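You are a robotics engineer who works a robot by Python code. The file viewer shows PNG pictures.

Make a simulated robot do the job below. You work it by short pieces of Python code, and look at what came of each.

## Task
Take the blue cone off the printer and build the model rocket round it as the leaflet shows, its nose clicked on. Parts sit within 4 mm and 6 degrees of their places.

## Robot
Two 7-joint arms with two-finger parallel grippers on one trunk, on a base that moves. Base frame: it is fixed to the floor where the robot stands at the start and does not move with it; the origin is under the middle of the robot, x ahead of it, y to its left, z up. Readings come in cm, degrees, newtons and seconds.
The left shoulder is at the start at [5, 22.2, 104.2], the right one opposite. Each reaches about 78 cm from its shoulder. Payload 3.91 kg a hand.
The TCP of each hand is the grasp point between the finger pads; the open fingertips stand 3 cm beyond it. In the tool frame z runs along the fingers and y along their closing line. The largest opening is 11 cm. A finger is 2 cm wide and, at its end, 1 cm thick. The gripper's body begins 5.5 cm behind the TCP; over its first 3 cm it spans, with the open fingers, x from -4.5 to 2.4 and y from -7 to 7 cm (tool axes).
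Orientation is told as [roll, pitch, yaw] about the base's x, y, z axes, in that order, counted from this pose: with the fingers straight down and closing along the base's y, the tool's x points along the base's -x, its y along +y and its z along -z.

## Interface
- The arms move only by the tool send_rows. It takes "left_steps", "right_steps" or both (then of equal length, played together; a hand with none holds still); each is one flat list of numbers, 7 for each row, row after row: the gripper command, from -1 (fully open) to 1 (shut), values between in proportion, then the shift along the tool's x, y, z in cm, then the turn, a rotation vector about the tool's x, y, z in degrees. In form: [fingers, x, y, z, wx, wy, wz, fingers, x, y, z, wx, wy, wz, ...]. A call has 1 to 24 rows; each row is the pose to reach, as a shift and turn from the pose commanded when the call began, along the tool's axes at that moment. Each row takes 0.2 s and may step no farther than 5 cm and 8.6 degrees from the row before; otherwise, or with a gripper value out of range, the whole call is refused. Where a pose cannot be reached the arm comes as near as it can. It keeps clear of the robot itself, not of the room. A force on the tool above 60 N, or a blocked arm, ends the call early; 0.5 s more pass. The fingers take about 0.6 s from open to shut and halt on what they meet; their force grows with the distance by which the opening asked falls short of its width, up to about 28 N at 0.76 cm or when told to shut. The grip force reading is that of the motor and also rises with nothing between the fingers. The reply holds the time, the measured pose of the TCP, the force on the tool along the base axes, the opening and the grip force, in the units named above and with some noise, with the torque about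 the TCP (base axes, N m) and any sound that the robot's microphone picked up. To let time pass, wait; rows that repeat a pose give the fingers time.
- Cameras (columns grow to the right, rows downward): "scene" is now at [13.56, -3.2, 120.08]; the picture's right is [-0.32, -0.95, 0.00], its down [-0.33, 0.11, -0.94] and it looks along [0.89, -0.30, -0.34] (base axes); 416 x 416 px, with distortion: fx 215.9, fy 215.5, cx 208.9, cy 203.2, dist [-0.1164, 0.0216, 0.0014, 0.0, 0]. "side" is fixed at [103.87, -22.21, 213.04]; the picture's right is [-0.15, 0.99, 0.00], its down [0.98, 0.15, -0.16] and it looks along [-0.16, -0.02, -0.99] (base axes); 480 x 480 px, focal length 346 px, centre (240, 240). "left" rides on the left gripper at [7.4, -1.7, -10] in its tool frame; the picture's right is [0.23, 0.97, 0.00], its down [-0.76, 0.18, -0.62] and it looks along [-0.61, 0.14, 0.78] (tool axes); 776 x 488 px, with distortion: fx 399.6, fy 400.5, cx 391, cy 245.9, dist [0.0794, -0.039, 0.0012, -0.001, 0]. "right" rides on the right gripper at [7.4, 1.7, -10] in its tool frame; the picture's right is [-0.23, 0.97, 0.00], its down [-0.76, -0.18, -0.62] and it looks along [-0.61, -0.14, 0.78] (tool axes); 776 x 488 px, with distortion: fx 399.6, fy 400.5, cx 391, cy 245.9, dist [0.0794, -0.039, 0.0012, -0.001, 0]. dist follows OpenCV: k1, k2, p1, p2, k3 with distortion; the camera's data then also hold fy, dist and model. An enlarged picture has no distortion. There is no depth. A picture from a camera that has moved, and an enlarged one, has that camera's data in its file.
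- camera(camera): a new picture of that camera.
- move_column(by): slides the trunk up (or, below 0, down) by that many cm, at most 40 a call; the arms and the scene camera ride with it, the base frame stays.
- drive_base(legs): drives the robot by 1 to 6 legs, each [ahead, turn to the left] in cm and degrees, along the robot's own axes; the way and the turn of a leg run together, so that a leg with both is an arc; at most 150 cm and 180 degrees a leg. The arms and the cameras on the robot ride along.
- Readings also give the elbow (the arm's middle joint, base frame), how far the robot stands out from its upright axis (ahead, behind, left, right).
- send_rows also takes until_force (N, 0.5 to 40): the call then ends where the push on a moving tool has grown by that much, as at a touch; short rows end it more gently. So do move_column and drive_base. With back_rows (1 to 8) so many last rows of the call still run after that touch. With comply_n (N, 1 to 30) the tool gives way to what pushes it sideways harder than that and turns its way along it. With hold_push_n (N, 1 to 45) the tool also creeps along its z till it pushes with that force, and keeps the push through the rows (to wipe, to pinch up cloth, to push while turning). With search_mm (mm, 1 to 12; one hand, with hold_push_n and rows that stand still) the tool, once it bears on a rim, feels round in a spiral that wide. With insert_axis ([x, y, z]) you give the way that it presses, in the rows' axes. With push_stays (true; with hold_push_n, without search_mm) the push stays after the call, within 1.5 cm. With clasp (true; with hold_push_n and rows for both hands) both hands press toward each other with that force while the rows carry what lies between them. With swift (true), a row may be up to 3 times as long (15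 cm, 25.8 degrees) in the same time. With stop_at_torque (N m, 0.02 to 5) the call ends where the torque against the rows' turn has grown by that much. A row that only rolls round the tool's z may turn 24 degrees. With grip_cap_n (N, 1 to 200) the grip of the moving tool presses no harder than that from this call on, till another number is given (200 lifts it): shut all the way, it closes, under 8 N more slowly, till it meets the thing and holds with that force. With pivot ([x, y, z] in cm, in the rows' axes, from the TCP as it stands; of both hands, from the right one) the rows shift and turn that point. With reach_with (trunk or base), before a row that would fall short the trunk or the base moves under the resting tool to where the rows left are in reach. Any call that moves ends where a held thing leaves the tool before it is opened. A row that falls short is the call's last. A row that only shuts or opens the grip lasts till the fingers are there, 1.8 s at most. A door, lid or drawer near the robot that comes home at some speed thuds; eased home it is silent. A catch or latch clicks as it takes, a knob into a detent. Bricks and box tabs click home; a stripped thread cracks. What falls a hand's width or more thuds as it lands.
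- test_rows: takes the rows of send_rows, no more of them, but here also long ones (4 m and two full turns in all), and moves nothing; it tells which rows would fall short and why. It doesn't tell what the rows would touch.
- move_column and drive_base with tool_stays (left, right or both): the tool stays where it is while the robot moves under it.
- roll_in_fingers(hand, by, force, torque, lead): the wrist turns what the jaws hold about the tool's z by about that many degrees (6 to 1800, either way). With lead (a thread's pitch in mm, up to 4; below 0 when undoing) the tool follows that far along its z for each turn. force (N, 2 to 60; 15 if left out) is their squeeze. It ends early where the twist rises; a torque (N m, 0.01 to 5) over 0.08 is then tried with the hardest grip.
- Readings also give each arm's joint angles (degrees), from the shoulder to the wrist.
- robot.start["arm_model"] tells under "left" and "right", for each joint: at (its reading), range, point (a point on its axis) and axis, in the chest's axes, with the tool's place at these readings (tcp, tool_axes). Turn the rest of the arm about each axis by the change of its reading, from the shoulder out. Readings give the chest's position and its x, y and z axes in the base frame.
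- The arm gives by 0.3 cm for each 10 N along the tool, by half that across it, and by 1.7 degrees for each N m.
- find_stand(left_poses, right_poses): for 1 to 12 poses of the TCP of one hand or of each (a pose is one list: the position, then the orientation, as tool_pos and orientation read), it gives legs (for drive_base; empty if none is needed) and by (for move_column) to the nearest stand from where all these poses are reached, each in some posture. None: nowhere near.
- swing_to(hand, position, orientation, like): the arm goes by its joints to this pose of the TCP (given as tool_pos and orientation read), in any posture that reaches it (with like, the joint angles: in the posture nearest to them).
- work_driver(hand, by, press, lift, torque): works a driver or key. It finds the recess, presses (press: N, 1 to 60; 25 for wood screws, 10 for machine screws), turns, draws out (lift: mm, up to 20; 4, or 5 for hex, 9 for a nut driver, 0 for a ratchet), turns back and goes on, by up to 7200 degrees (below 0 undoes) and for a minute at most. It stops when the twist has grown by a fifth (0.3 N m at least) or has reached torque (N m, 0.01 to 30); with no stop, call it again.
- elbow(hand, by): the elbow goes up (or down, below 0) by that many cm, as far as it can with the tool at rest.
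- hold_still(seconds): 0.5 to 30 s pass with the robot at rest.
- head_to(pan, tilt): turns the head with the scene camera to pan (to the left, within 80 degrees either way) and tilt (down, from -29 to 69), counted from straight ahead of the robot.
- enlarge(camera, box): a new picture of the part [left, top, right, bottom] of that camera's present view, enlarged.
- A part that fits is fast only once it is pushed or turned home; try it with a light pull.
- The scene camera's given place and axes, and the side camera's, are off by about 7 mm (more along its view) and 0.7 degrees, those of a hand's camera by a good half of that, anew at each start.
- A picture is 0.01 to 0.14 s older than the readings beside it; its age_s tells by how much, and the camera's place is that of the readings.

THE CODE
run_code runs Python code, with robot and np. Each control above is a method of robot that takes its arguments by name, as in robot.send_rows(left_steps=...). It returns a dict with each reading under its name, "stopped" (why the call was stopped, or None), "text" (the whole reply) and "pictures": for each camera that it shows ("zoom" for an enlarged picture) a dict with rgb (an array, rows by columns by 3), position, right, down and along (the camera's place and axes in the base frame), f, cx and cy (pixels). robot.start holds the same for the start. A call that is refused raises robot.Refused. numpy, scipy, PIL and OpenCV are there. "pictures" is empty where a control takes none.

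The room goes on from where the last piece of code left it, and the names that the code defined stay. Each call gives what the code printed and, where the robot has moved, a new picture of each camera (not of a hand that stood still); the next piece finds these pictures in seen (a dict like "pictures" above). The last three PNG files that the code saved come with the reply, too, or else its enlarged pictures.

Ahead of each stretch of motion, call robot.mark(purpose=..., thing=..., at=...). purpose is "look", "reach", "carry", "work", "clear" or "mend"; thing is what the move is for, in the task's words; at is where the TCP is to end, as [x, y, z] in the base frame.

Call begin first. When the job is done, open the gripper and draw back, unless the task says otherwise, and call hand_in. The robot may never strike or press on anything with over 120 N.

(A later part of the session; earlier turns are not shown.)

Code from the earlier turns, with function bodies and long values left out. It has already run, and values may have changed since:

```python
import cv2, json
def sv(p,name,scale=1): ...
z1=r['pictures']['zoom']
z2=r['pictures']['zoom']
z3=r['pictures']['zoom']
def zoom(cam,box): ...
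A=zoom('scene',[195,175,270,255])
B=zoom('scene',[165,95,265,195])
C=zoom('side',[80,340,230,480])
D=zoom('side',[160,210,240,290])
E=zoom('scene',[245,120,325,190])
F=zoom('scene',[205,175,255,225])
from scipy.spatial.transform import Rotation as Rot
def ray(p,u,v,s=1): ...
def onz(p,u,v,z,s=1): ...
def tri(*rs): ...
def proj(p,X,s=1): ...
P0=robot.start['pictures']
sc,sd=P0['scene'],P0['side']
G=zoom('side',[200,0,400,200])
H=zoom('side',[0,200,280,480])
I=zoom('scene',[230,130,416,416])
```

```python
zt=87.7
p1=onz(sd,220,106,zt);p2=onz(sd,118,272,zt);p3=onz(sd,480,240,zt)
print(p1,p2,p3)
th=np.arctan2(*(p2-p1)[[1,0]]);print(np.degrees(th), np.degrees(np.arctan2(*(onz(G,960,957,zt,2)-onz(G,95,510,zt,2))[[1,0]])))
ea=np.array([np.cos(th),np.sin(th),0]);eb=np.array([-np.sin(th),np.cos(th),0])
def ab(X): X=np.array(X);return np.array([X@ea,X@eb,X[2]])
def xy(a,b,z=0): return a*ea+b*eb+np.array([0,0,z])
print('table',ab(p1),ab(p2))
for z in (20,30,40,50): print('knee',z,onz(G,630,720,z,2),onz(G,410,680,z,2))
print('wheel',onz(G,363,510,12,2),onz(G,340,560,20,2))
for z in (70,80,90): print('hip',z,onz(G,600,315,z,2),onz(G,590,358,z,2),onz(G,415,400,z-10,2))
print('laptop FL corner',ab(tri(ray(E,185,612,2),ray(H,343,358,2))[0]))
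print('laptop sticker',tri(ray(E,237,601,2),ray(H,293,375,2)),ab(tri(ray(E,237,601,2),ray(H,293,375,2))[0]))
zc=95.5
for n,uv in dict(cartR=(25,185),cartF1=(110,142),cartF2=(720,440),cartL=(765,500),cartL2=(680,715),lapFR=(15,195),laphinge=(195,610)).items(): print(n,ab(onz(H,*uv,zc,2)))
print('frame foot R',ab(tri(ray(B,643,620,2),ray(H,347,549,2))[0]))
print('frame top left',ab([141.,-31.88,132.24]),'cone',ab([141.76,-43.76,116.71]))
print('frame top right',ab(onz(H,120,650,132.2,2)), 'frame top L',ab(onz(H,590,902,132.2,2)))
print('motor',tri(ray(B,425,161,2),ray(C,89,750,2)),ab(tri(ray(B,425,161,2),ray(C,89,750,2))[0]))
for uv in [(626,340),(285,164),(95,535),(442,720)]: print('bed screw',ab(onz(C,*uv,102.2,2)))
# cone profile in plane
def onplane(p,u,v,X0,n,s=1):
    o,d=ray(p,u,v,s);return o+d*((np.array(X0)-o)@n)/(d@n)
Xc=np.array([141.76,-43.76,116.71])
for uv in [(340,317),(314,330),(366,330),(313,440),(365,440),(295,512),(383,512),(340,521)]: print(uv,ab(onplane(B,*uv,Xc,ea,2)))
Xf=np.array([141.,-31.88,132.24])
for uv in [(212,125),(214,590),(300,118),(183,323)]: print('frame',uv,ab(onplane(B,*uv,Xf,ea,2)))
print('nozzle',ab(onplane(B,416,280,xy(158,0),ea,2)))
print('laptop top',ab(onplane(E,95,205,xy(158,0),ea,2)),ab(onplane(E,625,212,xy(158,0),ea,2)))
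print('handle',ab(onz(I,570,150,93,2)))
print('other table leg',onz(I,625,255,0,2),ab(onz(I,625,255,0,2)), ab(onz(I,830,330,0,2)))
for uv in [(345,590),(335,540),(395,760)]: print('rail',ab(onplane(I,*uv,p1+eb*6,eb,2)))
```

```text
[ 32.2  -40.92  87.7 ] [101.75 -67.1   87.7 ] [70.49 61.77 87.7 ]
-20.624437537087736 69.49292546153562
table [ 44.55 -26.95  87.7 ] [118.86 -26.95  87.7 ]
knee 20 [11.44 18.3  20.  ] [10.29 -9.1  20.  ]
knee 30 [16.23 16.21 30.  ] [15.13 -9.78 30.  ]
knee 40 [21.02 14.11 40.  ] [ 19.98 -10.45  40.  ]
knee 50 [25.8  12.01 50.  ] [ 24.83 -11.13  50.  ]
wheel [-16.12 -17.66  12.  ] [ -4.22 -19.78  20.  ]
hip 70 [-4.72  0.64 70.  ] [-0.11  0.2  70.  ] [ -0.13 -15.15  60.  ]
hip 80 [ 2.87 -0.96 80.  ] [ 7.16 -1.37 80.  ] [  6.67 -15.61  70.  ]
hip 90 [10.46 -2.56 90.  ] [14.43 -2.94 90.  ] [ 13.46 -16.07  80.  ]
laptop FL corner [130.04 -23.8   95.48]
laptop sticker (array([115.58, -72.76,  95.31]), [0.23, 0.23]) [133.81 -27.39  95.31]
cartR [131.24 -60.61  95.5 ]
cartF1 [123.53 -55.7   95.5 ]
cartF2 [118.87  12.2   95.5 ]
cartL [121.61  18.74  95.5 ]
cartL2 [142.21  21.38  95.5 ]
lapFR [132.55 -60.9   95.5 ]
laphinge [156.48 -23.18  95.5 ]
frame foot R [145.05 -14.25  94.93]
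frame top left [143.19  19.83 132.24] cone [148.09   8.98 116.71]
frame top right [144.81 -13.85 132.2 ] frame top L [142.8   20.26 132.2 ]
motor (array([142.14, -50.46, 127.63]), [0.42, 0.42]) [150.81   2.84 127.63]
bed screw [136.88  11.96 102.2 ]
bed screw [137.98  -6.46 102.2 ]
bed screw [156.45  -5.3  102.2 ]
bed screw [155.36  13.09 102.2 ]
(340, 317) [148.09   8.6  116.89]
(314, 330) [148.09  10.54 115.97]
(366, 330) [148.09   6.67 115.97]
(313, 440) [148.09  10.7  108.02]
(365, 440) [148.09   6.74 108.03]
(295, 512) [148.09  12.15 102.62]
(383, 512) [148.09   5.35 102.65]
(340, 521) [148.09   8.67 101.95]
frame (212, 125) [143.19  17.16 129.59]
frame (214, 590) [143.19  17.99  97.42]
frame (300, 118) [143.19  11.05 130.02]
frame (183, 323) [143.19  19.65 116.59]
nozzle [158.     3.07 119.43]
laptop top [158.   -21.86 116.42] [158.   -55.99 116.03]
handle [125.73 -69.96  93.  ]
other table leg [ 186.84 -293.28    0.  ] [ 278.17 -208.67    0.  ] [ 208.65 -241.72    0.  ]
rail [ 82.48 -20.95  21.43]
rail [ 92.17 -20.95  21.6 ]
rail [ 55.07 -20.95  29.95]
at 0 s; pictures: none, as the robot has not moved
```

```python
def mosaic(cam,box,fn_XYZ,W,Hh,tile=80,step=70):
    # fn_XYZ: grid of 3D points (H,W,3)
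    X=fn_XYZ.reshape(-1,3); out=np.zeros((Hh,W,3),np.float32); wt=np.zeros((Hh,W),np.float32)
    for l in range(box[0],box[2]-10,step):
        for t in range(box[1],box[3]-10,step):
            z=zoom(cam,[l,t,l+tile,t+tile]); n=z['rgb'].shape
            uv=proj(z,X).reshape(Hh,W,2).astype(np.float32)-0.5
            im=cv2.remap(z['rgb'],uv[...,0],uv[...,1],cv2.INTER_CUBIC).astype(np.float32)
            w=np.clip(np.minimum(np.minimum(uv[...,0],n[1]-1-uv[...,0]),np.minimum(uv[...,1],n[0]-1-uv[...,1]))-2,0,20)
            out+=im*w[...,None];wt+=w
    return (out/np.maximum(wt,1e-6)[...,None]).astype(np.uint8)
TL=tri(ray(z1,24,99),ray(z2,440,147))[0];BL=tri(ray(z1,171,336),ray(z2,261,95))[0];BR=tri(ray(z1,387,221),ray(z2,28,292))[0];TR=tri(ray(z1,312,81),ray(z2,150,400))[0]
print(ab(TL),ab(TR),ab(BL),ab(BR),np.linalg.norm(TL-TR),np.linalg.norm(TL-BL))
W,Hh=1800,int(1800*np.linalg.norm(TL-BL)/np.linalg.norm(TL-TR))
uu,vv=np.meshgrid(np.linspace(0,1,W),np.linspace(0,1,Hh))
Xg=(TL*((1-uu)*(1-vv))[...,None]+TR*(uu*(1-vv))[...,None]+BL*((1-uu)*vv)[...,None]+BR*(uu*vv)[...,None])
L=mosaic('side',[275,205,440,340],Xg,W,Hh)
sv(L,'a.png'); sv(L[:Hh//2+60,W//2:],'b.png',1.5); sv(L[Hh//2:,W//2:],'c.png',1.5)
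for uv in [(0,0),(0,240),(240,0),(0,120),(120,0)]: print(uv,ab(onz(sd,*uv,0)))
```

```text
[ 63.38  56.28 115.23] [102.13  40.84 114.91] [57.57 42.48 88.69] [96.71 27.17 88.65] 41.721798230487295 30.470088819287582
Traceback (most recent call last):
  File "code9", line 18, in <module>
    L=mosaic('side',[275,205,440,340],Xg,W,Hh)
  File "code9", line 7, in mosaic
    z=zoom(cam,[l,t,l+tile,t+tile]); n=z['rgb'].shape
  File "code2", line 2, in zoom
    def zoom(cam,box): return robot.enlarge(camera=cam,box=box)['pictures']['zoom']
                              ~~~~~~~~~~~~~^^^^^^^^^^^^^^^^^^^^
Refused: 495 is not a number from 0 to 480
at 0 s; pictures: 021_zoom.png, 022_zoom.png, 023_zoom.png
```

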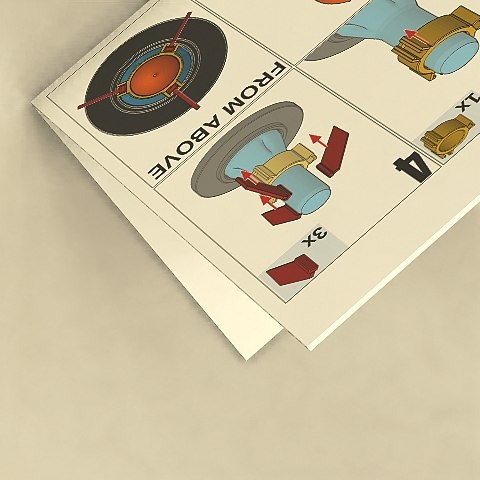

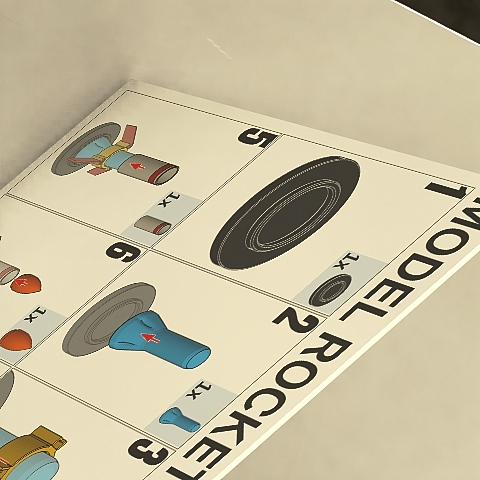

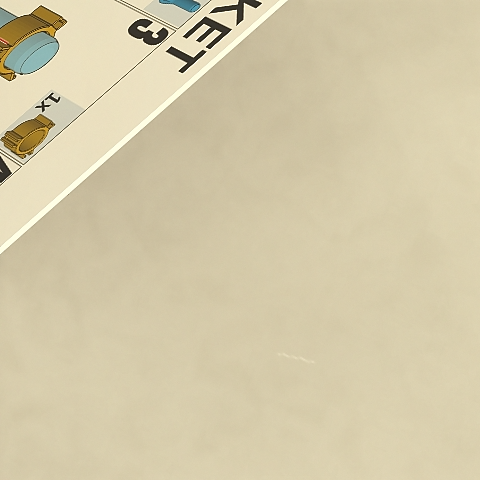

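```python
L=mosaic('side',[275,210,440,340],Xg,W,Hh,tile=60,step=52)
sv(L,'a.png'); sv(L[:Hh//2+60,W//2:],'b.png',1.5); sv(L[Hh//2:,W//2:],'c.png',1.5)
for uv in [(0,0),(0,240),(240,0),(0,120),(120,0)]: print(uv,ab(onz(sd,*uv,0)))
```

```text
(0, 0) [   7.65 -231.86    0.  ]
(0, 240) [ 147.59 -131.78    0.  ]
(240, 0) [-74.64 -84.57   0.  ]
(0, 120) [  81.82 -178.81    0.  ]
(120, 0) [ -33.5  -158.21    0.  ]
at 0 s; pictures: a.png, b.png, c.png
```

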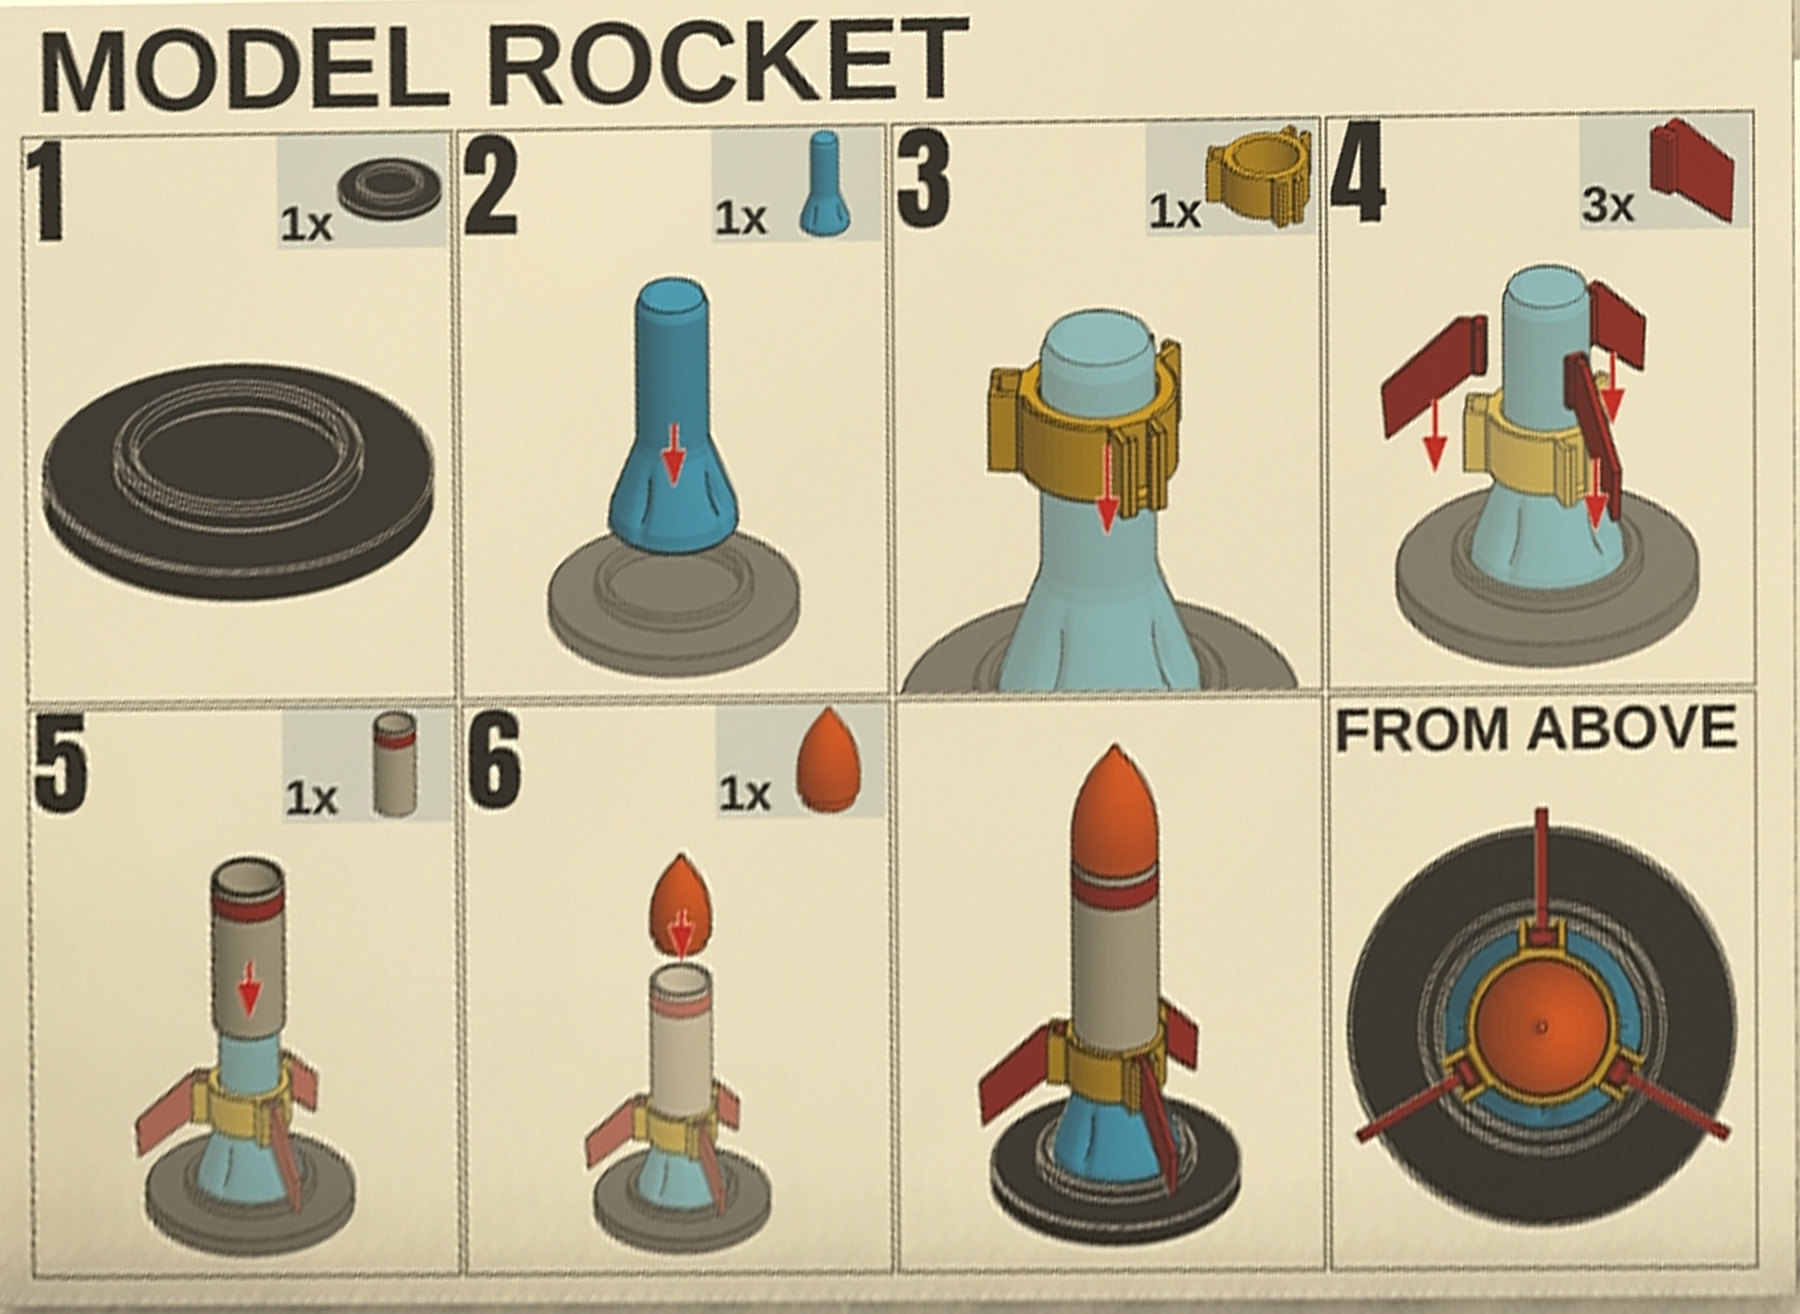

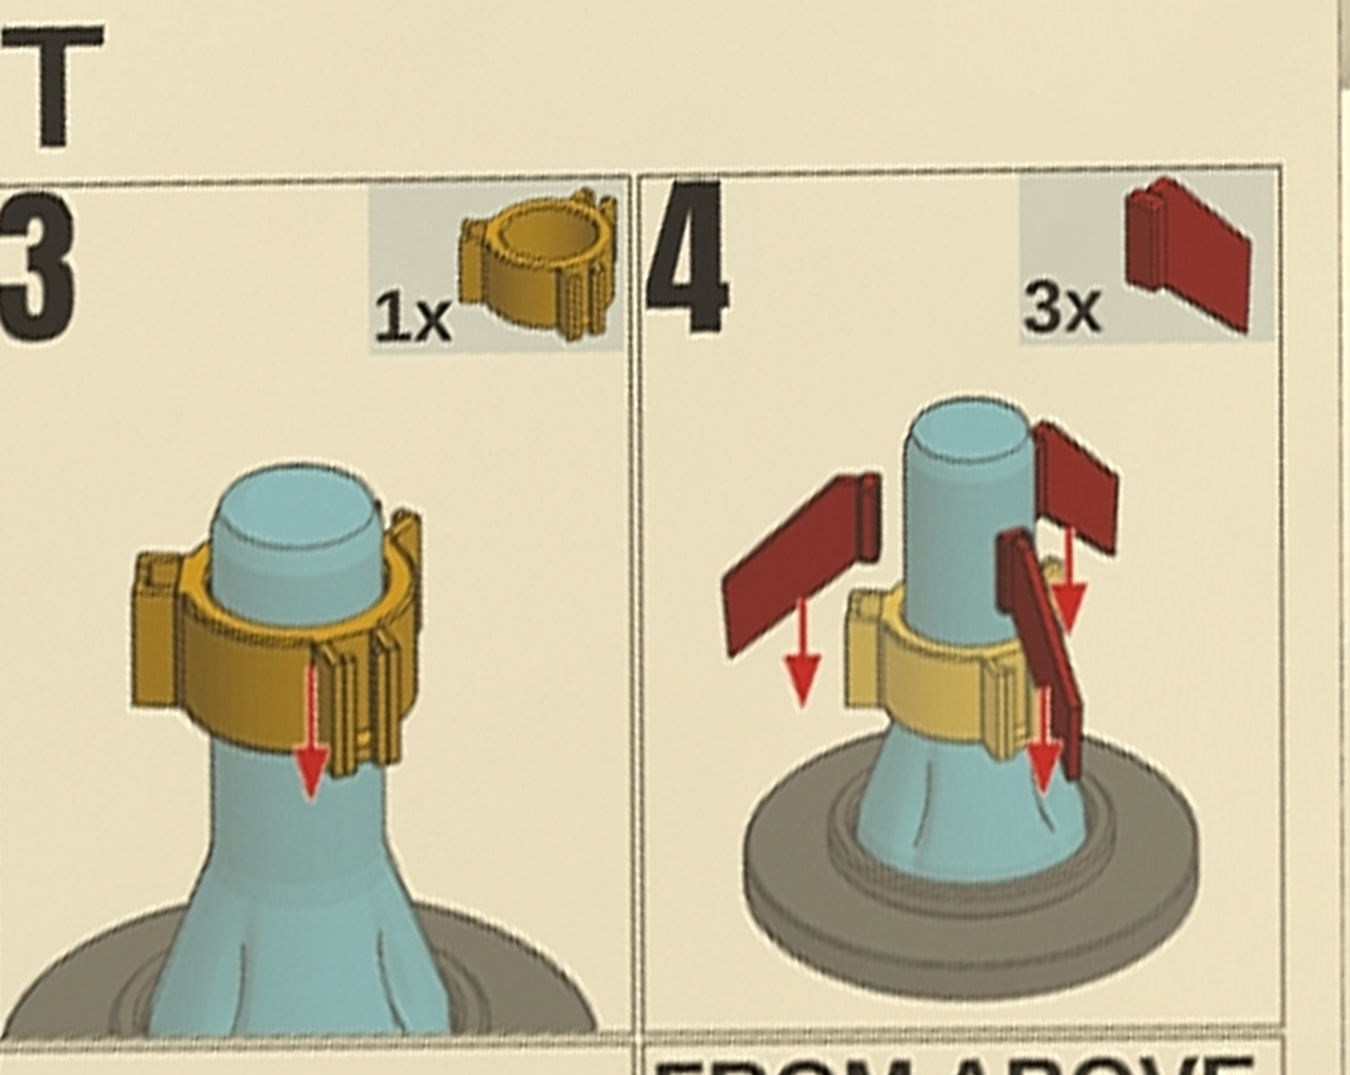

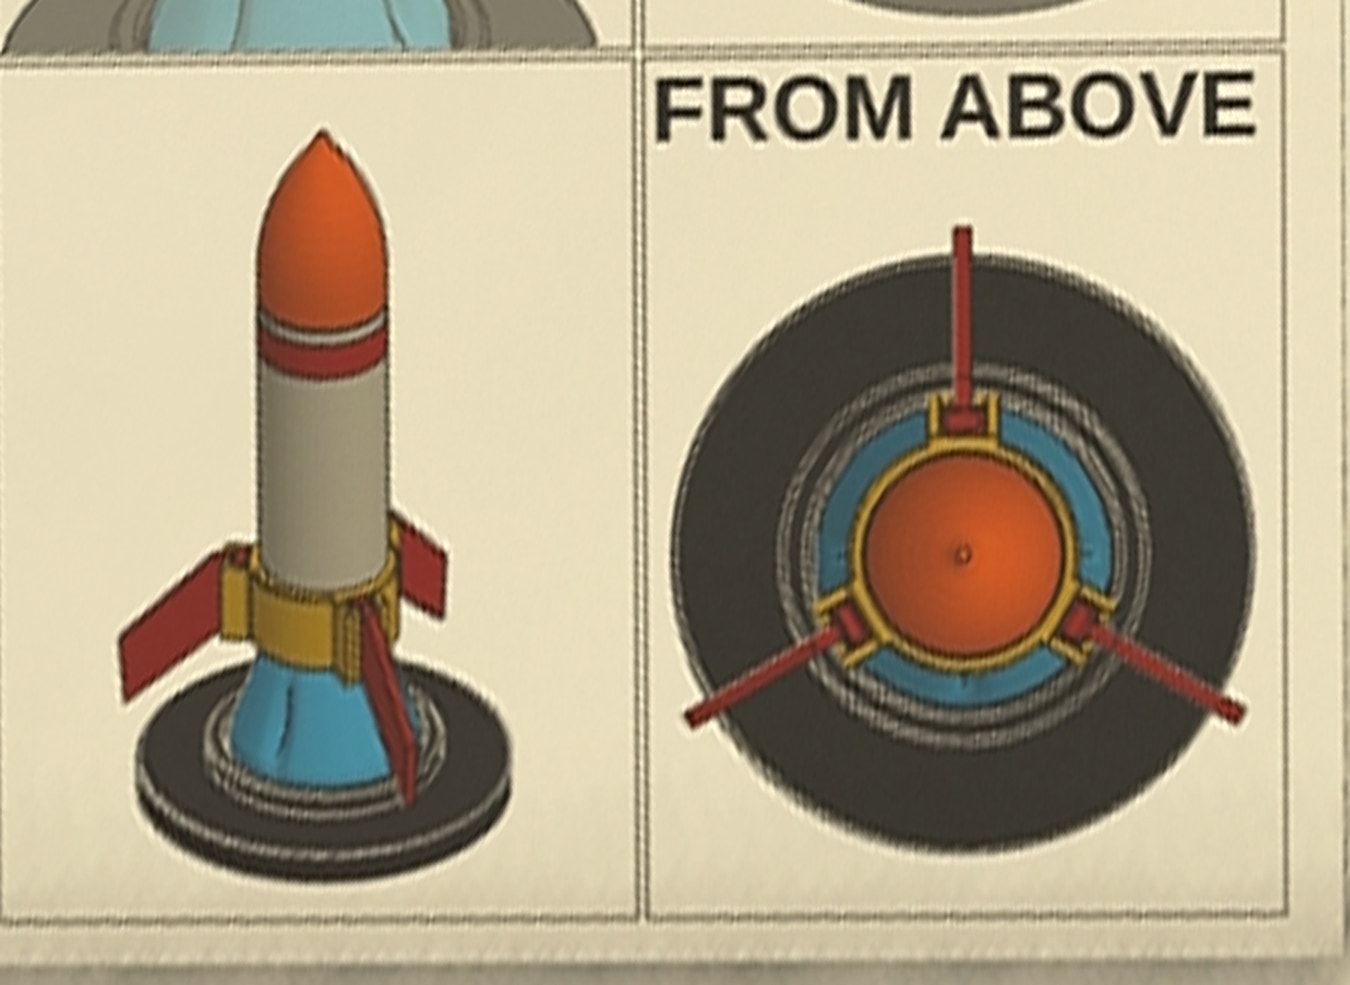

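```python
def topview(p,center,half,z,n=900,grid=1.0):
    # image with +a to the right, +b up ; centre in ab
    s=np.linspace(-half,half,n)
    aa,bb=np.meshgrid(center[0]+s,center[1]-s)
    X=aa[...,None]*ea+bb[...,None]*eb+np.array([0,0,z])
    uv=proj(p,X.reshape(-1,3)).reshape(n,n,2).astype(np.float32)-0.5
    im=cv2.remap(p['rgb'],uv[...,0],uv[...,1],cv2.INTER_CUBIC)
    if grid:
        for g in np.arange(np.ceil((center[0]-half)/grid)*grid,center[0]+half,grid):
            x=int(round((g-center[0]+half)/(2*half)*(n-1)));cv2.line(im,(x,0),(x,12),(0,0,255),1);cv2.putText(im,'%g'%round(g,1),(x-10,25),0,0.4,(0,0,255))
        for g in np.arange(np.ceil((center[1]-half)/grid)*grid,center[1]+half,grid):
            y=int(round((center[1]+half-g)/(2*half)*(n-1)));cv2.line(im,(0,y),(12,y),(0,0,255),1);cv2.putText(im,'%g'%round(g,1),(14,y+4),0,0.4,(0,0,255))
    return im
def zoom_at(cam,X,size,p=None):
    p=p or robot.camera(camera=cam)['pictures'][cam]
    u,v=proj(p,X)[0];h,w=p['rgb'].shape[:2]
    sx=size; sy=size*h/w
    l=int(np.clip(round(u-sx/2),0,w-sx));t=int(np.clip(round(v-sy/2),0,h-sy))
    return zoom(cam,[l,t,int(l+sx),int(t+sy)])
print('ring', tri(ray(F,430,402,2),ray(D,533,457,2)))
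zr=zoom('side',[192,235,232,275]);print(zr['f'])
sv(topview(zr,(98,-1.5),5,91.6),'a.png')
zf=zoom('side',[183,205,223,245])
sv(topview(zf,(89.5,-8.5),4,95.5),'b.png')
zs=zoom('side',[215,163,265,213])
sv(topview(zs,(70,-4),8,89.6),'c.png')
```

```text
ring (array([ 88.87, -37.47,  91.74]), [0.32, 0.32])
4156.1
at 0 s; pictures: a.png, b.png, c.png
```

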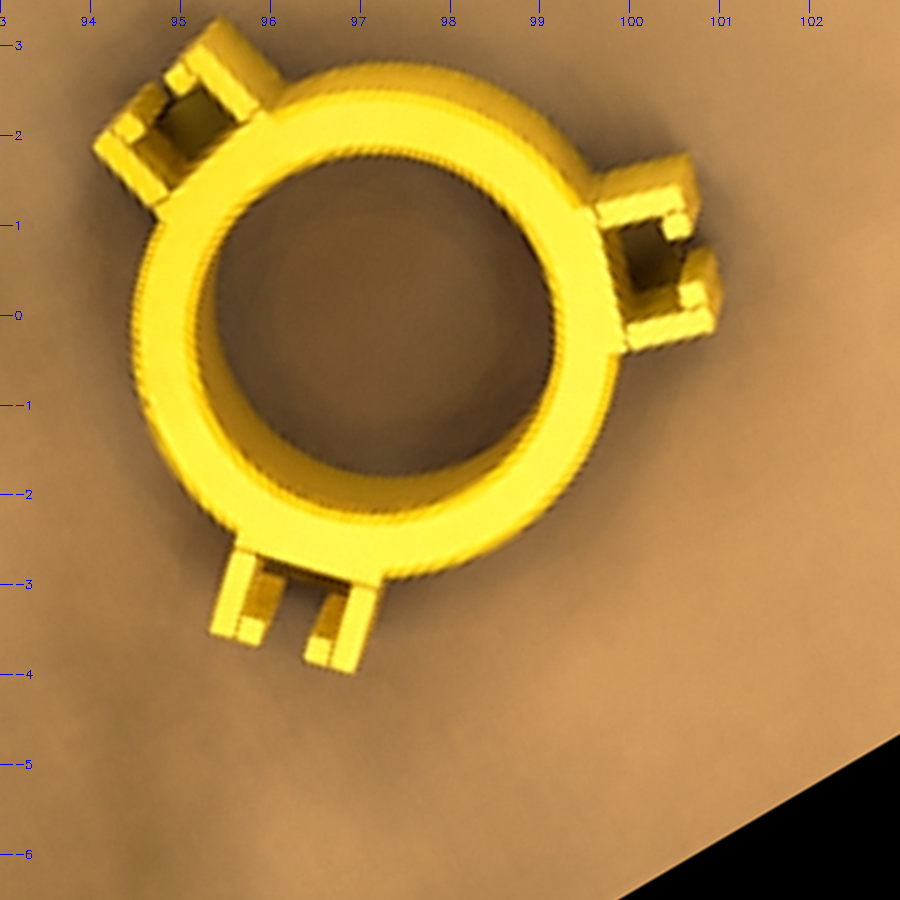

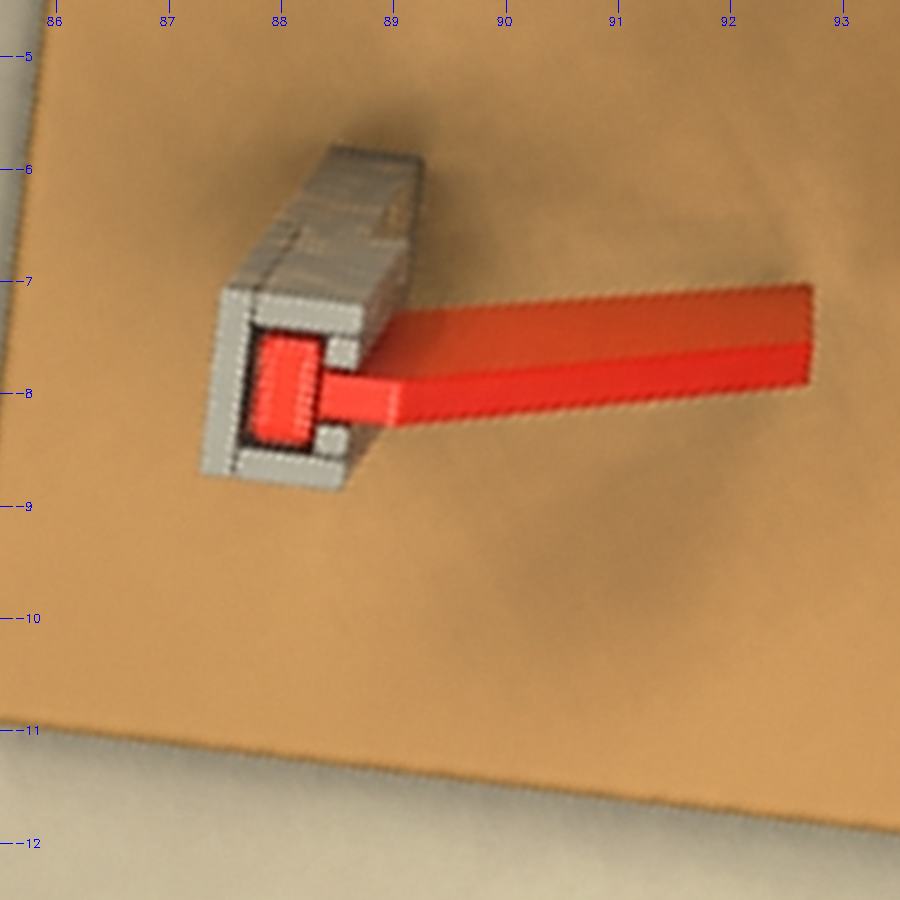

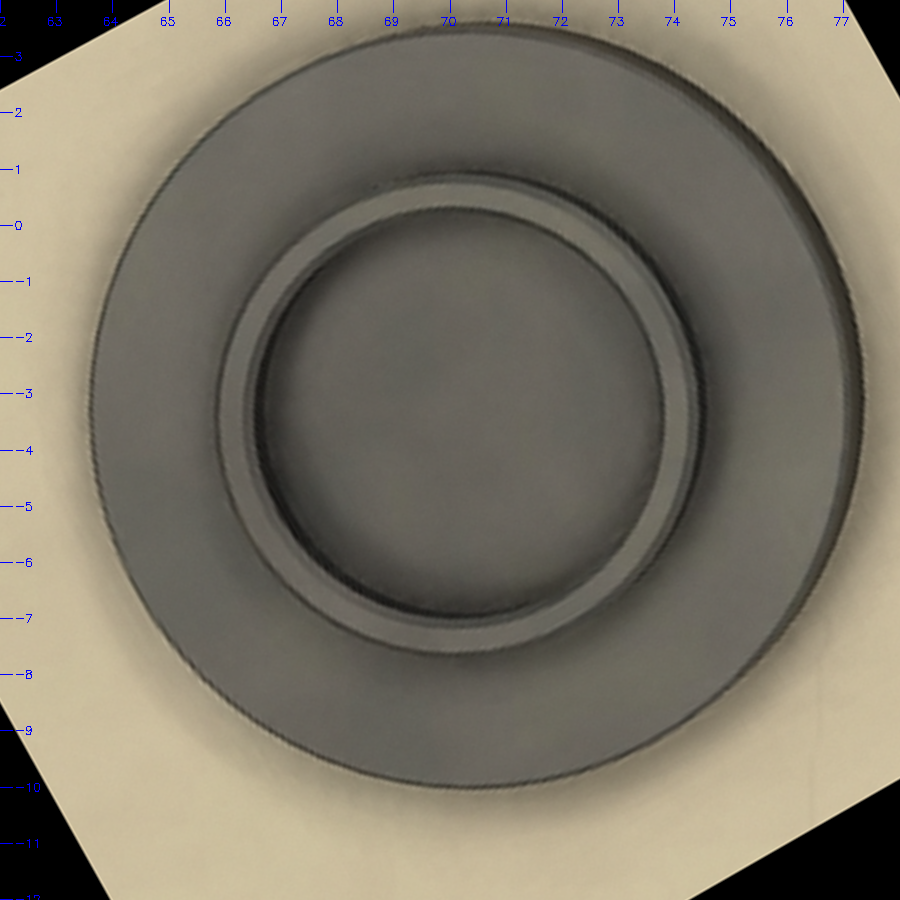

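```python
from scipy.optimize import least_squares
AM=robot.start['arm_model']
R0=np.diag([-1.,1,-1])
def rpy2R(o): return Rot.from_euler('xyz',o,degrees=True).as_matrix()@R0
def R2rpy(R): return Rot.from_matrix(R@R0.T).as_euler('xyz',degrees=True)
def rodr(k,t):
    K=np.array([[0,-k[2],k[1]],[k[2],0,-k[0]],[-k[1],k[0],0]]);return np.eye(3)+np.sin(t)*K+(1-np.cos(t))*K@K
ARM={h:dict(at=np.array(m['at']),lim=np.array(m['range']),pt=np.array(m['point']),ax=np.array([np.array(a)/np.linalg.norm(a) for a in m['axis']]),tcp=np.array(m['tcp']),R=Rot.from_matrix(np.array(m['tool_axes']).T).as_matrix()) for h,m in AM.items()}
def fk(h,q,full=False):
    m=ARM[h];R=np.eye(3);t=np.zeros(3);pts=[];axs=[]
    for i in range(7):
        pts.append(R@m['pt'][i]+t);axs.append(R@m['ax'][i])
        Ri=rodr(m['ax'][i],np.radians(q[i]-m['at'][i]))
        t=t+R@(m['pt'][i]-Ri@m['pt'][i]);R=R@Ri
    p=R@m['tcp']+t;Rt=R@m['R']
    return (p,Rt,np.array(pts),np.array(axs)) if full else (p,Rt)
def ik(h,p,R,q0,iters=60,center=0.0):
    m=ARM[h];q=np.array(q0,float);lo,hi=m['lim'].T;mid=(lo+hi)/2;hr=(hi-lo)/2
    for it in range(iters):
        pp,RR,pts,axs=fk(h,q,True)
        e=np.r_[p-pp,20*Rot.from_matrix(R@RR.T).as_rotvec()]
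        J=np.vstack([np.cross(axs,pp-pts).T,20*axs.T])
        Jp=J.T@np.linalg.inv(J@J.T+1.0*np.eye(6))
        dq=Jp@e
        if center and it<iters-8:
            g=-((q-mid)/hr)**5*center
            dq=dq+(np.eye(7)-np.linalg.pinv(J)@J)@g
        mx=np.abs(dq).max()
        if mx>0.4:dq*=0.4/mx
        q=np.clip(q+np.degrees(dq),lo,hi)
        if not center and np.linalg.norm(e)<0.02:break
    pp,RR=fk(h,q)
    return q,np.linalg.norm(np.r_[p-pp,20*Rot.from_matrix(R@RR.T).as_rotvec()])
def margin(h,q):
    lo,hi=ARM[h]['lim'].T;return np.minimum(q-lo,hi-q).min()
def Rz(d): return rodr([0,0,1],np.radians(d))
TH=np.degrees(th)
def handR(yaw,tilt):
    # yaw: table-frame heading toward which the fingers lean and the camera side faces; tilt from straight down
    f=Rz(TH+yaw)@np.array([1.,0,0]);t=np.radians(tilt)
    z=f*np.sin(t)+np.array([0,0,-np.cos(t)]);x=f*np.cos(t)+np.array([0,0,np.sin(t)])
    return np.stack([x,np.cross(z,x),z],1)
def tochest(st,p,R):
    a,b,phi,zc=st;Rc=Rz(TH+phi);c=xy(a,b,zc)
    return Rc.T@(p-c),Rc.T@R
print(fk('left',np.zeros(7),True)[2], fk('left',np.zeros(7))); print(fk('right',np.zeros(7)))
seeds={'left':[[20,20,0,80,0,0,0],[20,40,-30,80,0,30,120],[20,40,-30,80,0,30,-120],[40,60,-40,80,90,-40,0],[40,60,-40,80,-90,40,0]]}
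seeds['right']=[[s[0],s[1],-s[2],s[3],-s[4],s[5],-s[6]] for s in seeds['left']]
def best(h,st,p,R,all_=False):
    pc,Rc=tochest(st,p,R);res=[]
    for s in seeds[h]:
        q,e=ik(h,pc,Rc,s,40,0.3)
        if e<0.1: res.append((margin(h,q),q))
    res.sort(key=lambda x:-x[0])
    return res if all_ else (res[0] if res else (-1,None))
st=(90,-50,95,120)
for h in('left','right'):
    print(h)
    for n,p,R in [('cone',xy(148,9,112),handR(25,70)),('coneplace',xy(70,-4,99),handR(130 if h=='right' else 90,70)),('fin1',xy(91.5,-8.4,95),handR(173,18)),('fin3',xy(106.5,-10.2,95),handR(173,18))]:
        print(n,best(h,st,p,R))
```

```text
[[  5.    15.78   0.  ]
 [  5.    22.22   0.  ]
 [  5.    22.22  -8.92]
 [  6.99  22.22 -29.76]
 [  4.99  22.22 -38.98]
 [  4.99  22.23 -58.56]
 [  4.99  22.23 -64.06]] (array([  5.  ,  22.23, -77.56]), array([[-1., -0.,  0.],
       [-0.,  1.,  0.],
       [-0.,  0., -1.]]))
(array([  4.99, -22.22, -77.56]), array([[-1., -0.,  0.],
       [-0.,  1.,  0.],
       [-0.,  0., -1.]]))
left
cone (-1, None)
coneplace (np.float64(15.618520992273716), array([  42.5 ,   51.29,  -70.83,  128.38,  -11.78,  -68.69, -100.43]))
fin1 (np.float64(16.055678506441495), array([  89.77,   -6.94, -103.36,   75.6 ,   87.12,  -94.02,  -19.32]))
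fin3 (-1, None)
right
cone (np.float64(34.4150305934004), array([  46.49,   48.14,  -15.48,   75.04,  -13.16,  -80.58, -121.21]))
coneplace (np.float64(28.639958604480995), array([  63.05,    5.64,  -90.5 ,   96.3 ,   -3.34,  -58.08, -102.91]))
fin1 (np.float64(9.66762863317382), array([  42.78,   21.93,  -45.38,  108.37,   56.64, -101.76,  162.33]))
fin3 (np.float64(13.06810804286431), array([-52.85, 133.93,  27.57, 119.63, -69.45,  33.5 , -30.67]))
at 0 s; pictures: none, as the robot has not moved
```

```python
import time
seeds['left']=[[20,20,0,80,0,-30,0],[60,30,-70,80,0,-60,120],[60,30,-70,80,0,-60,-120],[60,20,-80,80,90,-60,0],[40,60,-40,80,-90,40,0],[40,60,-40,80,90,40,0]]
seeds['right']=[[s[0],s[1],-s[2],s[3],-s[4],s[5],-s[6]] for s in seeds['left']]
def tip2tcp(tip,R): return tip-3*R[:,2]
def dirv(d): return Rz(TH+d)@np.array([1.,0,0])
t0=time.time()
for st in [(90,-50,95,122),(90,-50,115,122),(70,-52,90,122),(90,-50,95,110)]:
    print(st)
    for h in ('left','right'):
        row=[]
        for yaw in range(0,360,30):
            R=handR(yaw,15);p=tip2tcp(xy(70,-4,96)-5.5*dirv(yaw),R)
            row.append(int(best(h,st,p,R)[0]))
        oth=[]
        for tip,yaw,tl in [(xy(90.6,-8.4,92),173,15),(xy(105.5,-10.4,92),173,15),(xy(97.2,-.2,89.8),164,25),(xy(108.5,-3.5,90),130,30)]:
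            R=handR(yaw,tl);oth.append(int(best(h,st,tip2tcp(tip,R),R)[0]))
        oth.append(int(best(h,st,xy(148,9,112),handR(25,70))[0]))
        print(h,row,oth)
print(time.time()-t0)
```

```text
(90, -50, 95, 122)
left [34, 37, 26, 22, 28, 27, 24, 20, 18, 17, 23, 29] [18, -1, -1, -1, -1]
right [-1, -1, -1, 6, 17, 25, 25, 15, -1, -1, -1, -1] [37, 24, 45, 26, 37]
(90, -50, 115, 122)
left [34, 40, 42, 39, 33, 22, 12, -1, -1, -1, -1, 22] [-1, -1, -1, -1, -1]
right [-1, 11, 21, 30, 35, 38, 39, 36, 29, 6, -1, -1] [19, 10, 30, 14, 38]
(70, -52, 90, 122)
left [39, 41, 35, 35, 27, 18, 10, 0, -1, 4, 25, 33] [-1, -1, -1, -1, -1]
right [10, 18, 27, 34, 35, 39, 37, 32, 6, 2, -1, 0] [36, 34, 40, 51, -1]
(90, -50, 95, 110)
left [26, 29, 27, 23, 27, 25, 23, 13, 9, 9, 14, 20] [18, -1, -1, -1, -1]
right [-1, -1, -1, 6, 17, 24, 25, 15, -1, -1, -1, -1] [35, 22, 39, 20, 29]
26.47906994819641
at 0 s; pictures: none, as the robot has not moved
```

```python
t0=time.time()
h='right'
for st in [(78,-50,100,120),(74,-50,95,120),(78,-49,110,120),(82,-48,108,120),(74,-48,100,116),(74,-48,100,123)]:
    row=[]
    for yaw in [0,15,30,45,60,150,240,255,270,285,300]:
        R=handR(yaw,15);p=tip2tcp(xy(70,-4,96)-5.5*dirv(yaw),R)
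        row.append(int(best(h,st,p,R)[0]))
    oth=[]
    for tip,yaw,tl in [(xy(90.6,-8.4,92),173,15),(xy(105.5,-10.4,92),173,15),(xy(97.2,-.2,89.8),164,25),(xy(108.5,-3.5,90),130,30)]:
        R=handR(yaw,tl);oth.append(int(best(h,st,tip2tcp(tip,R),R)[0]))
    m,q=best(h,st,xy(148,9,112),handR(30,72))
    print(st,row,oth,int(m),q)
print(time.time()-t0)
```

```text
(78, -50, 100, 120) [10, 13, 16, 20, 24, 34, 27, 7, 6, 6, 4] [24, 24, 42, 30] 56 [  57.39   75.1   -48.48   58.63   13.8   -54.16 -109.12]
(74, -50, 95, 120) [11, 14, 17, 21, 26, 34, 26, 8, 7, 6, 6] [28, 32, 41, 38] 36 [  73.62   62.85  -60.32   38.75   14.5   -43.58 -115.7 ]
(78, -49, 110, 120) [18, 20, 23, 25, 27, 23, 28, 26, 9, 11, 12] [14, 17, 33, 23] 50 [ -15.85   73.36   37.43   67.74    8.8   -55.88 -119.42]
(82, -48, 108, 120) [15, 16, 19, 22, 26, 28, 29, 8, 9, 9, 9] [14, 12, 30, 18] 50 [ -13.64   71.22   33.85   79.26    6.24  -64.66 -116.6 ]
(74, -48, 100, 116) [17, 20, 22, 26, 27, 25, 26, 10, 11, 11, 11] [18, 23, 38, 29] 51 [  63.26   77.36  -47.55   53.23   18.71  -50.18 -119.71]
(74, -48, 100, 123) [19, 21, 24, 26, 28, 26, 29, 11, 11, 12, 13] [21, 26, 43, 34] 50 [  50.18   76.08  -45.04   52.15   14.33  -45.18 -107.63]
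18.13967776298523
at 0 s; pictures: none, as the robot has not moved
```

```python
from scipy.spatial.transform import Slerp
st=(75,-49,100,123)
def track(st,q,pa,Ra,pb,Rb,n=12,verbose=False):
    sl=Slerp([0,1],Rot.from_matrix([Ra,Rb]));mm=999;me=0
    for s in np.linspace(0,1,n+1)[1:]:
        pc,Rc=tochest(st,pa+(pb-pa)*s,sl(s).as_matrix())
        q,e=ik('right',pc,Rc,q,14,0.15);mm=min(mm,margin('right',q));me=max(me,e)
    return q,mm,me
def elb(st,q):
    pts=fk('right',q,True)[2];Rc=Rz(TH+st[2]);return ab(Rc@pts[3]+xy(st[0],st[1],st[3]))
def P(tip,yaw,tl): R=handR(yaw,tl);return tip2tcp(tip,R),R
pc_=(xy(148,9,112),handR(30,72))
for m,q in best('right',st,*pc_,all_=True): print(m,q,elb(st,q))
q=best('right',st,*pc_)[1]
seq=[('out',(xy(128,2,115),handR(35,72))),('place',(xy(70,-4,100),handR(125,60))),('ring',P(xy(97.2,-.2,89.8),164,25)),('ringplace',P(xy(70,-4,96),160,25)),('fin1',P(xy(90.6,-8.4,92),173,15))]
cur=pc_
for n,p in seq:
    q,mm,me=track(st,q,*cur,*p);cur=p;print(n,q,round(mm),round(me,2),elb(st,q))
q1=q;c1=cur
for rng in (range(160,-31,-15),range(190,311,15)):
    q=q1;cur=c1
    for yaw in rng:
        p=P(xy(70,-4,96)-5.5*dirv(yaw),yaw,15);q,mm,me=track(st,q,*cur,*p,n=4);cur=p;print(yaw,q,round(mm),round(me,2),elb(st,q))
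```

```text
49.875851867765455 [  52.94   74.53  -47.09   51.88   13.32  -46.51 -107.38] [122.44 -27.15 118.45]
49.873523660679695 [  39.56   67.57  -17.19   51.87    3.99  -47.78 -118.75] [121.31 -26.57 115.04]
36.01846923515485 [ 73.9   26.92  79.43  51.87 127.98  23.65 -16.36] [106.71 -13.21 116.24]
35.48812874689885 [ 96.02  28.82 111.51  51.86 -41.48  -7.11 109.67] [107.38 -12.71 124.91]
7.672516647294088 [ 104.3    32.6   124.28   51.86 -156.33    5.41 -152.68] [109.05 -13.84 127.88]
4.042256536284043 [  75.17   77.19  -81.26   51.87 -159.96   44.72   80.9 ] [122.71 -27.06 121.11]
out [ 42.89  93.76 -49.07 111.57  17.64 -82.1  -85.47] 32 0.0 [125.24 -34.4  124.22]
place [  49.86   35.82  -77.28  123.61    3.98  -66.   -114.36] 3 0.0 [108.2  -18.16 107.05]
ring [  66.21   72.3   -86.21   99.47   97.08  -53.11 -172.  ] 0 18.01 [121.59 -25.48 118.71]
ringplace [  89.04   34.28 -102.41  107.31   78.22  -53.72 -163.41] 0 15.94 [106.47 -12.3  122.14]
fin1 [  96.73   66.25 -118.44  120.44   86.1   -55.3  -172.  ] 0 9.88 [119.78 -22.2  123.65]
160 [  92.34   37.91 -104.01  111.3    83.24  -63.06 -165.19] 0 6.14 [108.22 -13.01 123.53]
145 [  89.06   36.48 -100.41  115.36   75.49  -68.21 -143.12] 12 0.0 [107.52 -12.71 122.23]
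130 [  87.24   32.87  -98.62  117.24   70.49  -73.75 -122.29] 27 0.0 [105.76 -12.07 121.45]
115 [  86.61   27.75  -98.04  116.73   68.22  -79.09 -103.03] 27 0.0 [103.21 -11.34 121.11]
100 [ 87.54  21.83 -98.88 113.89  68.79 -82.96 -85.33] 28 0.0 [100.18 -10.72 121.47]
85 [  89.41   15.78 -100.51  109.01   71.69  -85.16  -69.52] 30 0.0 [ 97.05 -10.42 122.34]
70 [  91.16   10.15 -102.03  102.48   75.89  -86.46  -55.94] 29 0.0 [ 94.14 -10.45 123.19]
55 [  92.07    5.3  -102.94   94.73   80.31  -87.73  -44.49] 27 0.0 [ 91.63 -10.72 123.63]
40 [  92.02    1.31 -103.16   86.17   84.27  -89.34  -34.67] 24 0.0 [ 89.59 -11.1  123.6 ]
25 [  91.24   -1.89 -102.78   77.14   87.48  -91.26  -25.9 ] 21 0.0 [ 87.97 -11.5  123.2 ]
10 [  90.01   -4.39 -101.89   68.02   89.91  -93.28  -17.7 ] 19 0.0 [ 86.72 -11.88 122.6 ]
-5 [  88.62   -6.21 -100.55   59.24   91.64  -95.15   -9.66] 17 0.0 [ 85.82 -12.21 121.93]
-20 [ 87.28  -7.26 -98.83  51.39  92.83 -96.68  -1.36] 16 0.0 [ 85.3  -12.43 121.3 ]
190 [  83.41   36.73  -92.05   98.26   91.17  -71.66 -172.  ] 0 13.12 [107.64 -12.91 120.06]
205 [  77.34   32.76  -82.86   90.06   90.59  -80.25 -172.  ] 0 20.0 [105.8  -12.58 117.52]
220 [  75.54   27.4   -78.8    81.25   90.44  -86.55 -172.  ] 0 26.46 [103.17 -11.99 116.55]
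235 [  75.91   21.43  -77.72   72.2    90.27  -91.35 -172.  ] 0 32.62 [100.12 -11.4  116.5 ]
250 [  77.37   15.18  -78.62   63.29   90.13  -94.89 -172.  ] 0 38.56 [ 96.85 -11.02 116.99]
265 [  79.17    8.93  -80.75   55.08   90.    -97.37 -172.  ] 0 44.29 [ 93.56 -10.96 117.74]
280 [  80.87    3.08  -83.59   48.35   89.88  -98.97 -172.  ] 0 49.71 [ 90.51 -11.25 118.49]
295 [  82.27   -1.79  -86.77   44.16   89.77  -99.8  -172.  ] 0 54.67 [ 88.02 -11.75 119.12]
310 [  83.42   -5.09  -90.     43.48   89.69  -99.92 -172.  ] 0 59.01 [ 86.37 -12.2  119.63]
at 0 s; pictures: none, as the robot has not moved
```

```python
for yaw,tl in [(30,72),(35,65),(40,65),(30,60),(40,72)]:
    pc,Rc=tochest(st,xy(148,9,112),handR(yaw,tl))
    out=[]
    for s in [[75,77,-81,52,-160,45,81],[100,70,-110,52,-130,45,70],[-20,110,30,52,-120,45,60],[120,50,-130,52,-110,45,60],[0,120,0,60,-120,45,60]]:
        q,e=ik('right',pc,Rc,s,50,0.3)
        print((yaw,tl),q,round(margin('right',q)),round(e,2),elb(st,q))
q=np.array([66.,72,-86,99,-83,53,8]);cur=P(xy(97.2,-.2,89.8),164,25)
for n,p in [('ring',cur)]+seq[3:]+[('fin3',P(xy(105.5,-10.4,92),173,15))]:
    q,mm,me=track(st,q,*cur,*p);cur=p;print(n,q,round(mm),round(me,2),elb(st,q))
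q1=q;c1=cur
for rng in (range(160,-1,-20),range(190,311,20)):
    q=q1;cur=c1
    for yaw in rng:
        p=P(xy(70,-4,96)-5.5*dirv(yaw),yaw,15);q,mm,me=track(st,q,*cur,*p,n=4);cur=p;print(yaw,q,round(mm),round(me,2),elb(st,q))
```

```text
(30, 72) [  86.1    77.22  -96.99   51.86 -157.31   43.81   84.23] 7 0.0 [122.69 -26.9  122.18]
(30, 72) [  86.79   77.2   -98.     51.86 -157.14   43.75   84.44] 7 0.0 [122.68 -26.89 122.25]
(30, 72) [ -54.68  119.67   -0.4    51.86 -135.55   31.32  114.34] 11 0.0 [119.2  -22.76 129.88]
(30, 72) [  87.04   77.19  -98.36   51.86 -157.08   43.73   84.52] 7 0.0 [122.68 -26.88 122.27]
(30, 72) [ -54.68  119.67   -0.4    51.86 -135.55   31.32  114.34] 11 0.0 [119.2  -22.76 129.88]
(35, 65) [  83.86   78.58  -88.78   50.4  -143.94   40.79   65.89] 20 0.0 [122.99 -27.52 122.2 ]
(35, 65) [  85.3    78.58  -90.81   50.4  -143.6    40.62   66.25] 20 0.0 [122.99 -27.51 122.33]
(35, 65) [ -50.1   117.86   -1.24   50.4  -119.59   23.83   93.57] 16 0.0 [119.87 -23.9  130.36]
(35, 65) [  85.81   78.57  -91.54   50.4  -143.48   40.55   66.38] 21 0.0 [122.99 -27.51 122.38]
(35, 65) [ -50.1   117.84   -1.19   50.4  -119.61   23.85   93.54] 16 0.0 [119.88 -23.91 130.36]
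(40, 65) [  78.92   80.61  -82.57   51.48 -140.67   36.32   59.43] 23 0.0 [123.44 -28.54 121.95]
(40, 65) [  81.36   80.65  -85.82   51.48 -140.26   36.06   59.96] 24 0.0 [123.44 -28.53 122.12]
(40, 65) [ -46.75  114.23    0.56   51.48 -123.08   20.33   88.87] 19 0.0 [120.95 -25.38 129.92]
(40, 65) [  82.24   80.65  -87.     51.48 -140.12   35.96   60.16] 24 0.0 [123.44 -28.52 122.19]
(40, 65) [  65.61   79.94  -64.49   51.48 -143.07   37.81   56.27] 21 0.0 [123.39 -28.57 120.9 ]
(30, 60) [  90.41   74.4   -94.82   44.39 -136.86   46.39   62.23] 27 0.0 [121.99 -25.56 122.91]
(30, 60) [  90.96   74.39  -95.72   44.39 -136.6    46.29   62.38] 27 0.0 [121.99 -25.55 122.97]
(30, 60) [-54.8  121.02   0.33  44.39 -97.29  27.78  77.84] 11 0.0 [118.75 -22.31 130.21]
(30, 60) [  91.16   74.38  -96.05   44.39 -136.51   46.25   62.44] 27 0.0 [121.99 -25.55 122.99]
(30, 60) [-54.8  121.     0.38  44.39 -97.34  27.8   77.84] 11 0.0 [118.75 -22.31 130.21]
(40, 72) [  72.01   81.93  -79.35   54.94 -156.15   33.54   75.62] 8 0.0 [123.73 -29.3  121.46]
(40, 72) [  75.19   81.99  -83.38   54.94 -155.92   33.35   76.39] 8 0.0 [123.73 -29.27 121.66]
(40, 72) [ -48.02  109.14    8.63   54.94 -150.63   25.6   106.9 ] 13 0.0 [122.08 -26.7  128.24]
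(40, 72) [  76.34   82.01  -84.83   54.94 -155.84   33.28   76.67] 8 0.0 [123.72 -29.26 121.73]
(40, 72) [ -48.02  109.14    8.63   54.94 -150.63   25.6   106.9 ] 13 0.0 [122.08 -26.7  128.24]
ring [ 56.74  71.75 -74.57  99.21 -85.26  56.27 -43.6 ] 45 0.0 [121.58 -25.94 117.33]
ringplace [  71.82   34.78  -81.63  107.29 -109.89   67.78   12.02] 33 0.0 [106.89 -13.54 115.3 ]
fin1 [ 66.95  68.56 -83.79 120.32 -99.38  67.12 -22.07] 24 0.0 [120.53 -23.91 118.22]
fin3 [ 53.29  92.64 -74.31 116.46 -85.59  60.9  -52.75] 23 0.0 [125.24 -34.28 123.11]
160 [  69.7    38.07  -77.09  111.28 -107.57   81.     10.75] 22 0.0 [108.54 -14.4  114.88]
140 [  76.9    36.01  -86.88  116.22 -111.25   79.06   40.77] 28 0.0 [107.38 -13.22 117.39]
120 [  82.9    29.92  -94.09  117.14 -113.03   80.54   69.41] 27 0.0 [104.32 -11.78 119.55]
100 [  88.08   21.74  -99.43  113.87 -110.9    82.46   94.85] 27 0.0 [100.14 -10.71 121.72]
80 [  91.62   13.51 -102.62  106.97 -105.89   84.1   115.71] 31 0.0 [ 95.88 -10.4  123.39]
60 [  93.3     6.48 -104.2    97.4   -99.87   85.8   132.17] 29 0.0 [ 92.25 -10.66 124.22]
40 [  93.73    0.87 -105.13   86.14  -93.84   87.53  145.47] 24 0.0 [ 89.39 -11.17 124.42]
20 [  93.53   -3.49 -106.13   74.07  -87.94   89.09  156.85] 15 0.0 [ 87.21 -11.75 124.27]
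0 [  93.03   -6.69 -107.5    62.07  -82.07   90.38  167.3 ] 5 0.0 [ 85.64 -12.27 123.95]
190 [ 71.86  35.79 -76.77  98.11 -96.68  81.32 -30.2 ] 26 0.0 [107.4  -13.67 115.57]
210 [ 78.96  31.27 -84.78  86.94 -87.01  80.36 -55.83] 34 0.0 [105.03 -12.21 118.11]
230 [ 83.01  24.07 -89.88  74.89 -80.63  83.   -80.44] 32 0.0 [101.34 -11.07 119.6 ]
250 [  85.38   15.52  -93.69   62.86  -77.06   86.99 -103.63] 28 0.0 [ 96.91 -10.51 120.52]
270 [  86.47    6.76  -96.33   52.    -76.31   91.16 -125.32] 24 0.0 [ 92.36 -10.69 120.95]
290 [  86.71   -0.88  -97.8    44.27  -78.14   94.54 -145.08] 20 0.0 [ 88.46 -11.43 121.03]
310 [  86.86   -5.87  -98.71   42.3   -81.23   96.31 -161.94] 10 0.0 [ 85.99 -12.19 121.09]
at 0 s; pictures: none, as the robot has not moved
```

```python
rs=[robot.camera(camera='right') for i in range(5)]
print(rs[0].keys()); print(rs[0]['text'])
for r in rs: print(r.get('right_tool_pos'),r.get('right_orientation'),np.round(r['pictures']['right']['position'],3).tolist(),np.round(r['pictures']['right']['along'],5).tolist())
def simdrive(a,b,phi,legs):
    pts=[(a,b,phi)]
    for d,t in legs:
        for i in range(50):
            phi+=t/100;a+=d/50*np.cos(np.radians(phi));b+=d/50*np.sin(np.radians(phi));phi+=t/100;pts.append((a,b,phi))
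    return np.array(pts)
legs=[[0,-93.5],[77.4,0],[84.5,172.9],[12,0]]
pp=simdrive(0,0,-TH,legs);print(pp[[50,100,150,200]], np.hypot(pp[:,0]-44.5,pp[:,1]+27).min())
```

```text
dict_keys(['stopped', 'text', 'taken', 'pictures'])
taken
None None [23.99, -32.66, 130.68] [0.6061, -0.1403, -0.783]
None None [23.99, -32.66, 130.68] [0.6061, -0.1403, -0.783]
None None [23.99, -32.66, 130.68] [0.6061, -0.1403, -0.783]
None None [23.99, -32.66, 130.68] [0.6061, -0.1403, -0.783]
None None [23.99, -32.66, 130.68] [0.6061, -0.1403, -0.783]
[[  0.     0.   -72.88]
 [ 22.79 -73.97 -72.88]
 [ 77.13 -60.85 100.02]
 [ 75.04 -49.03 100.02]] 34.57772291159098
at 0 s; pictures: none, as the robot has not moved
```

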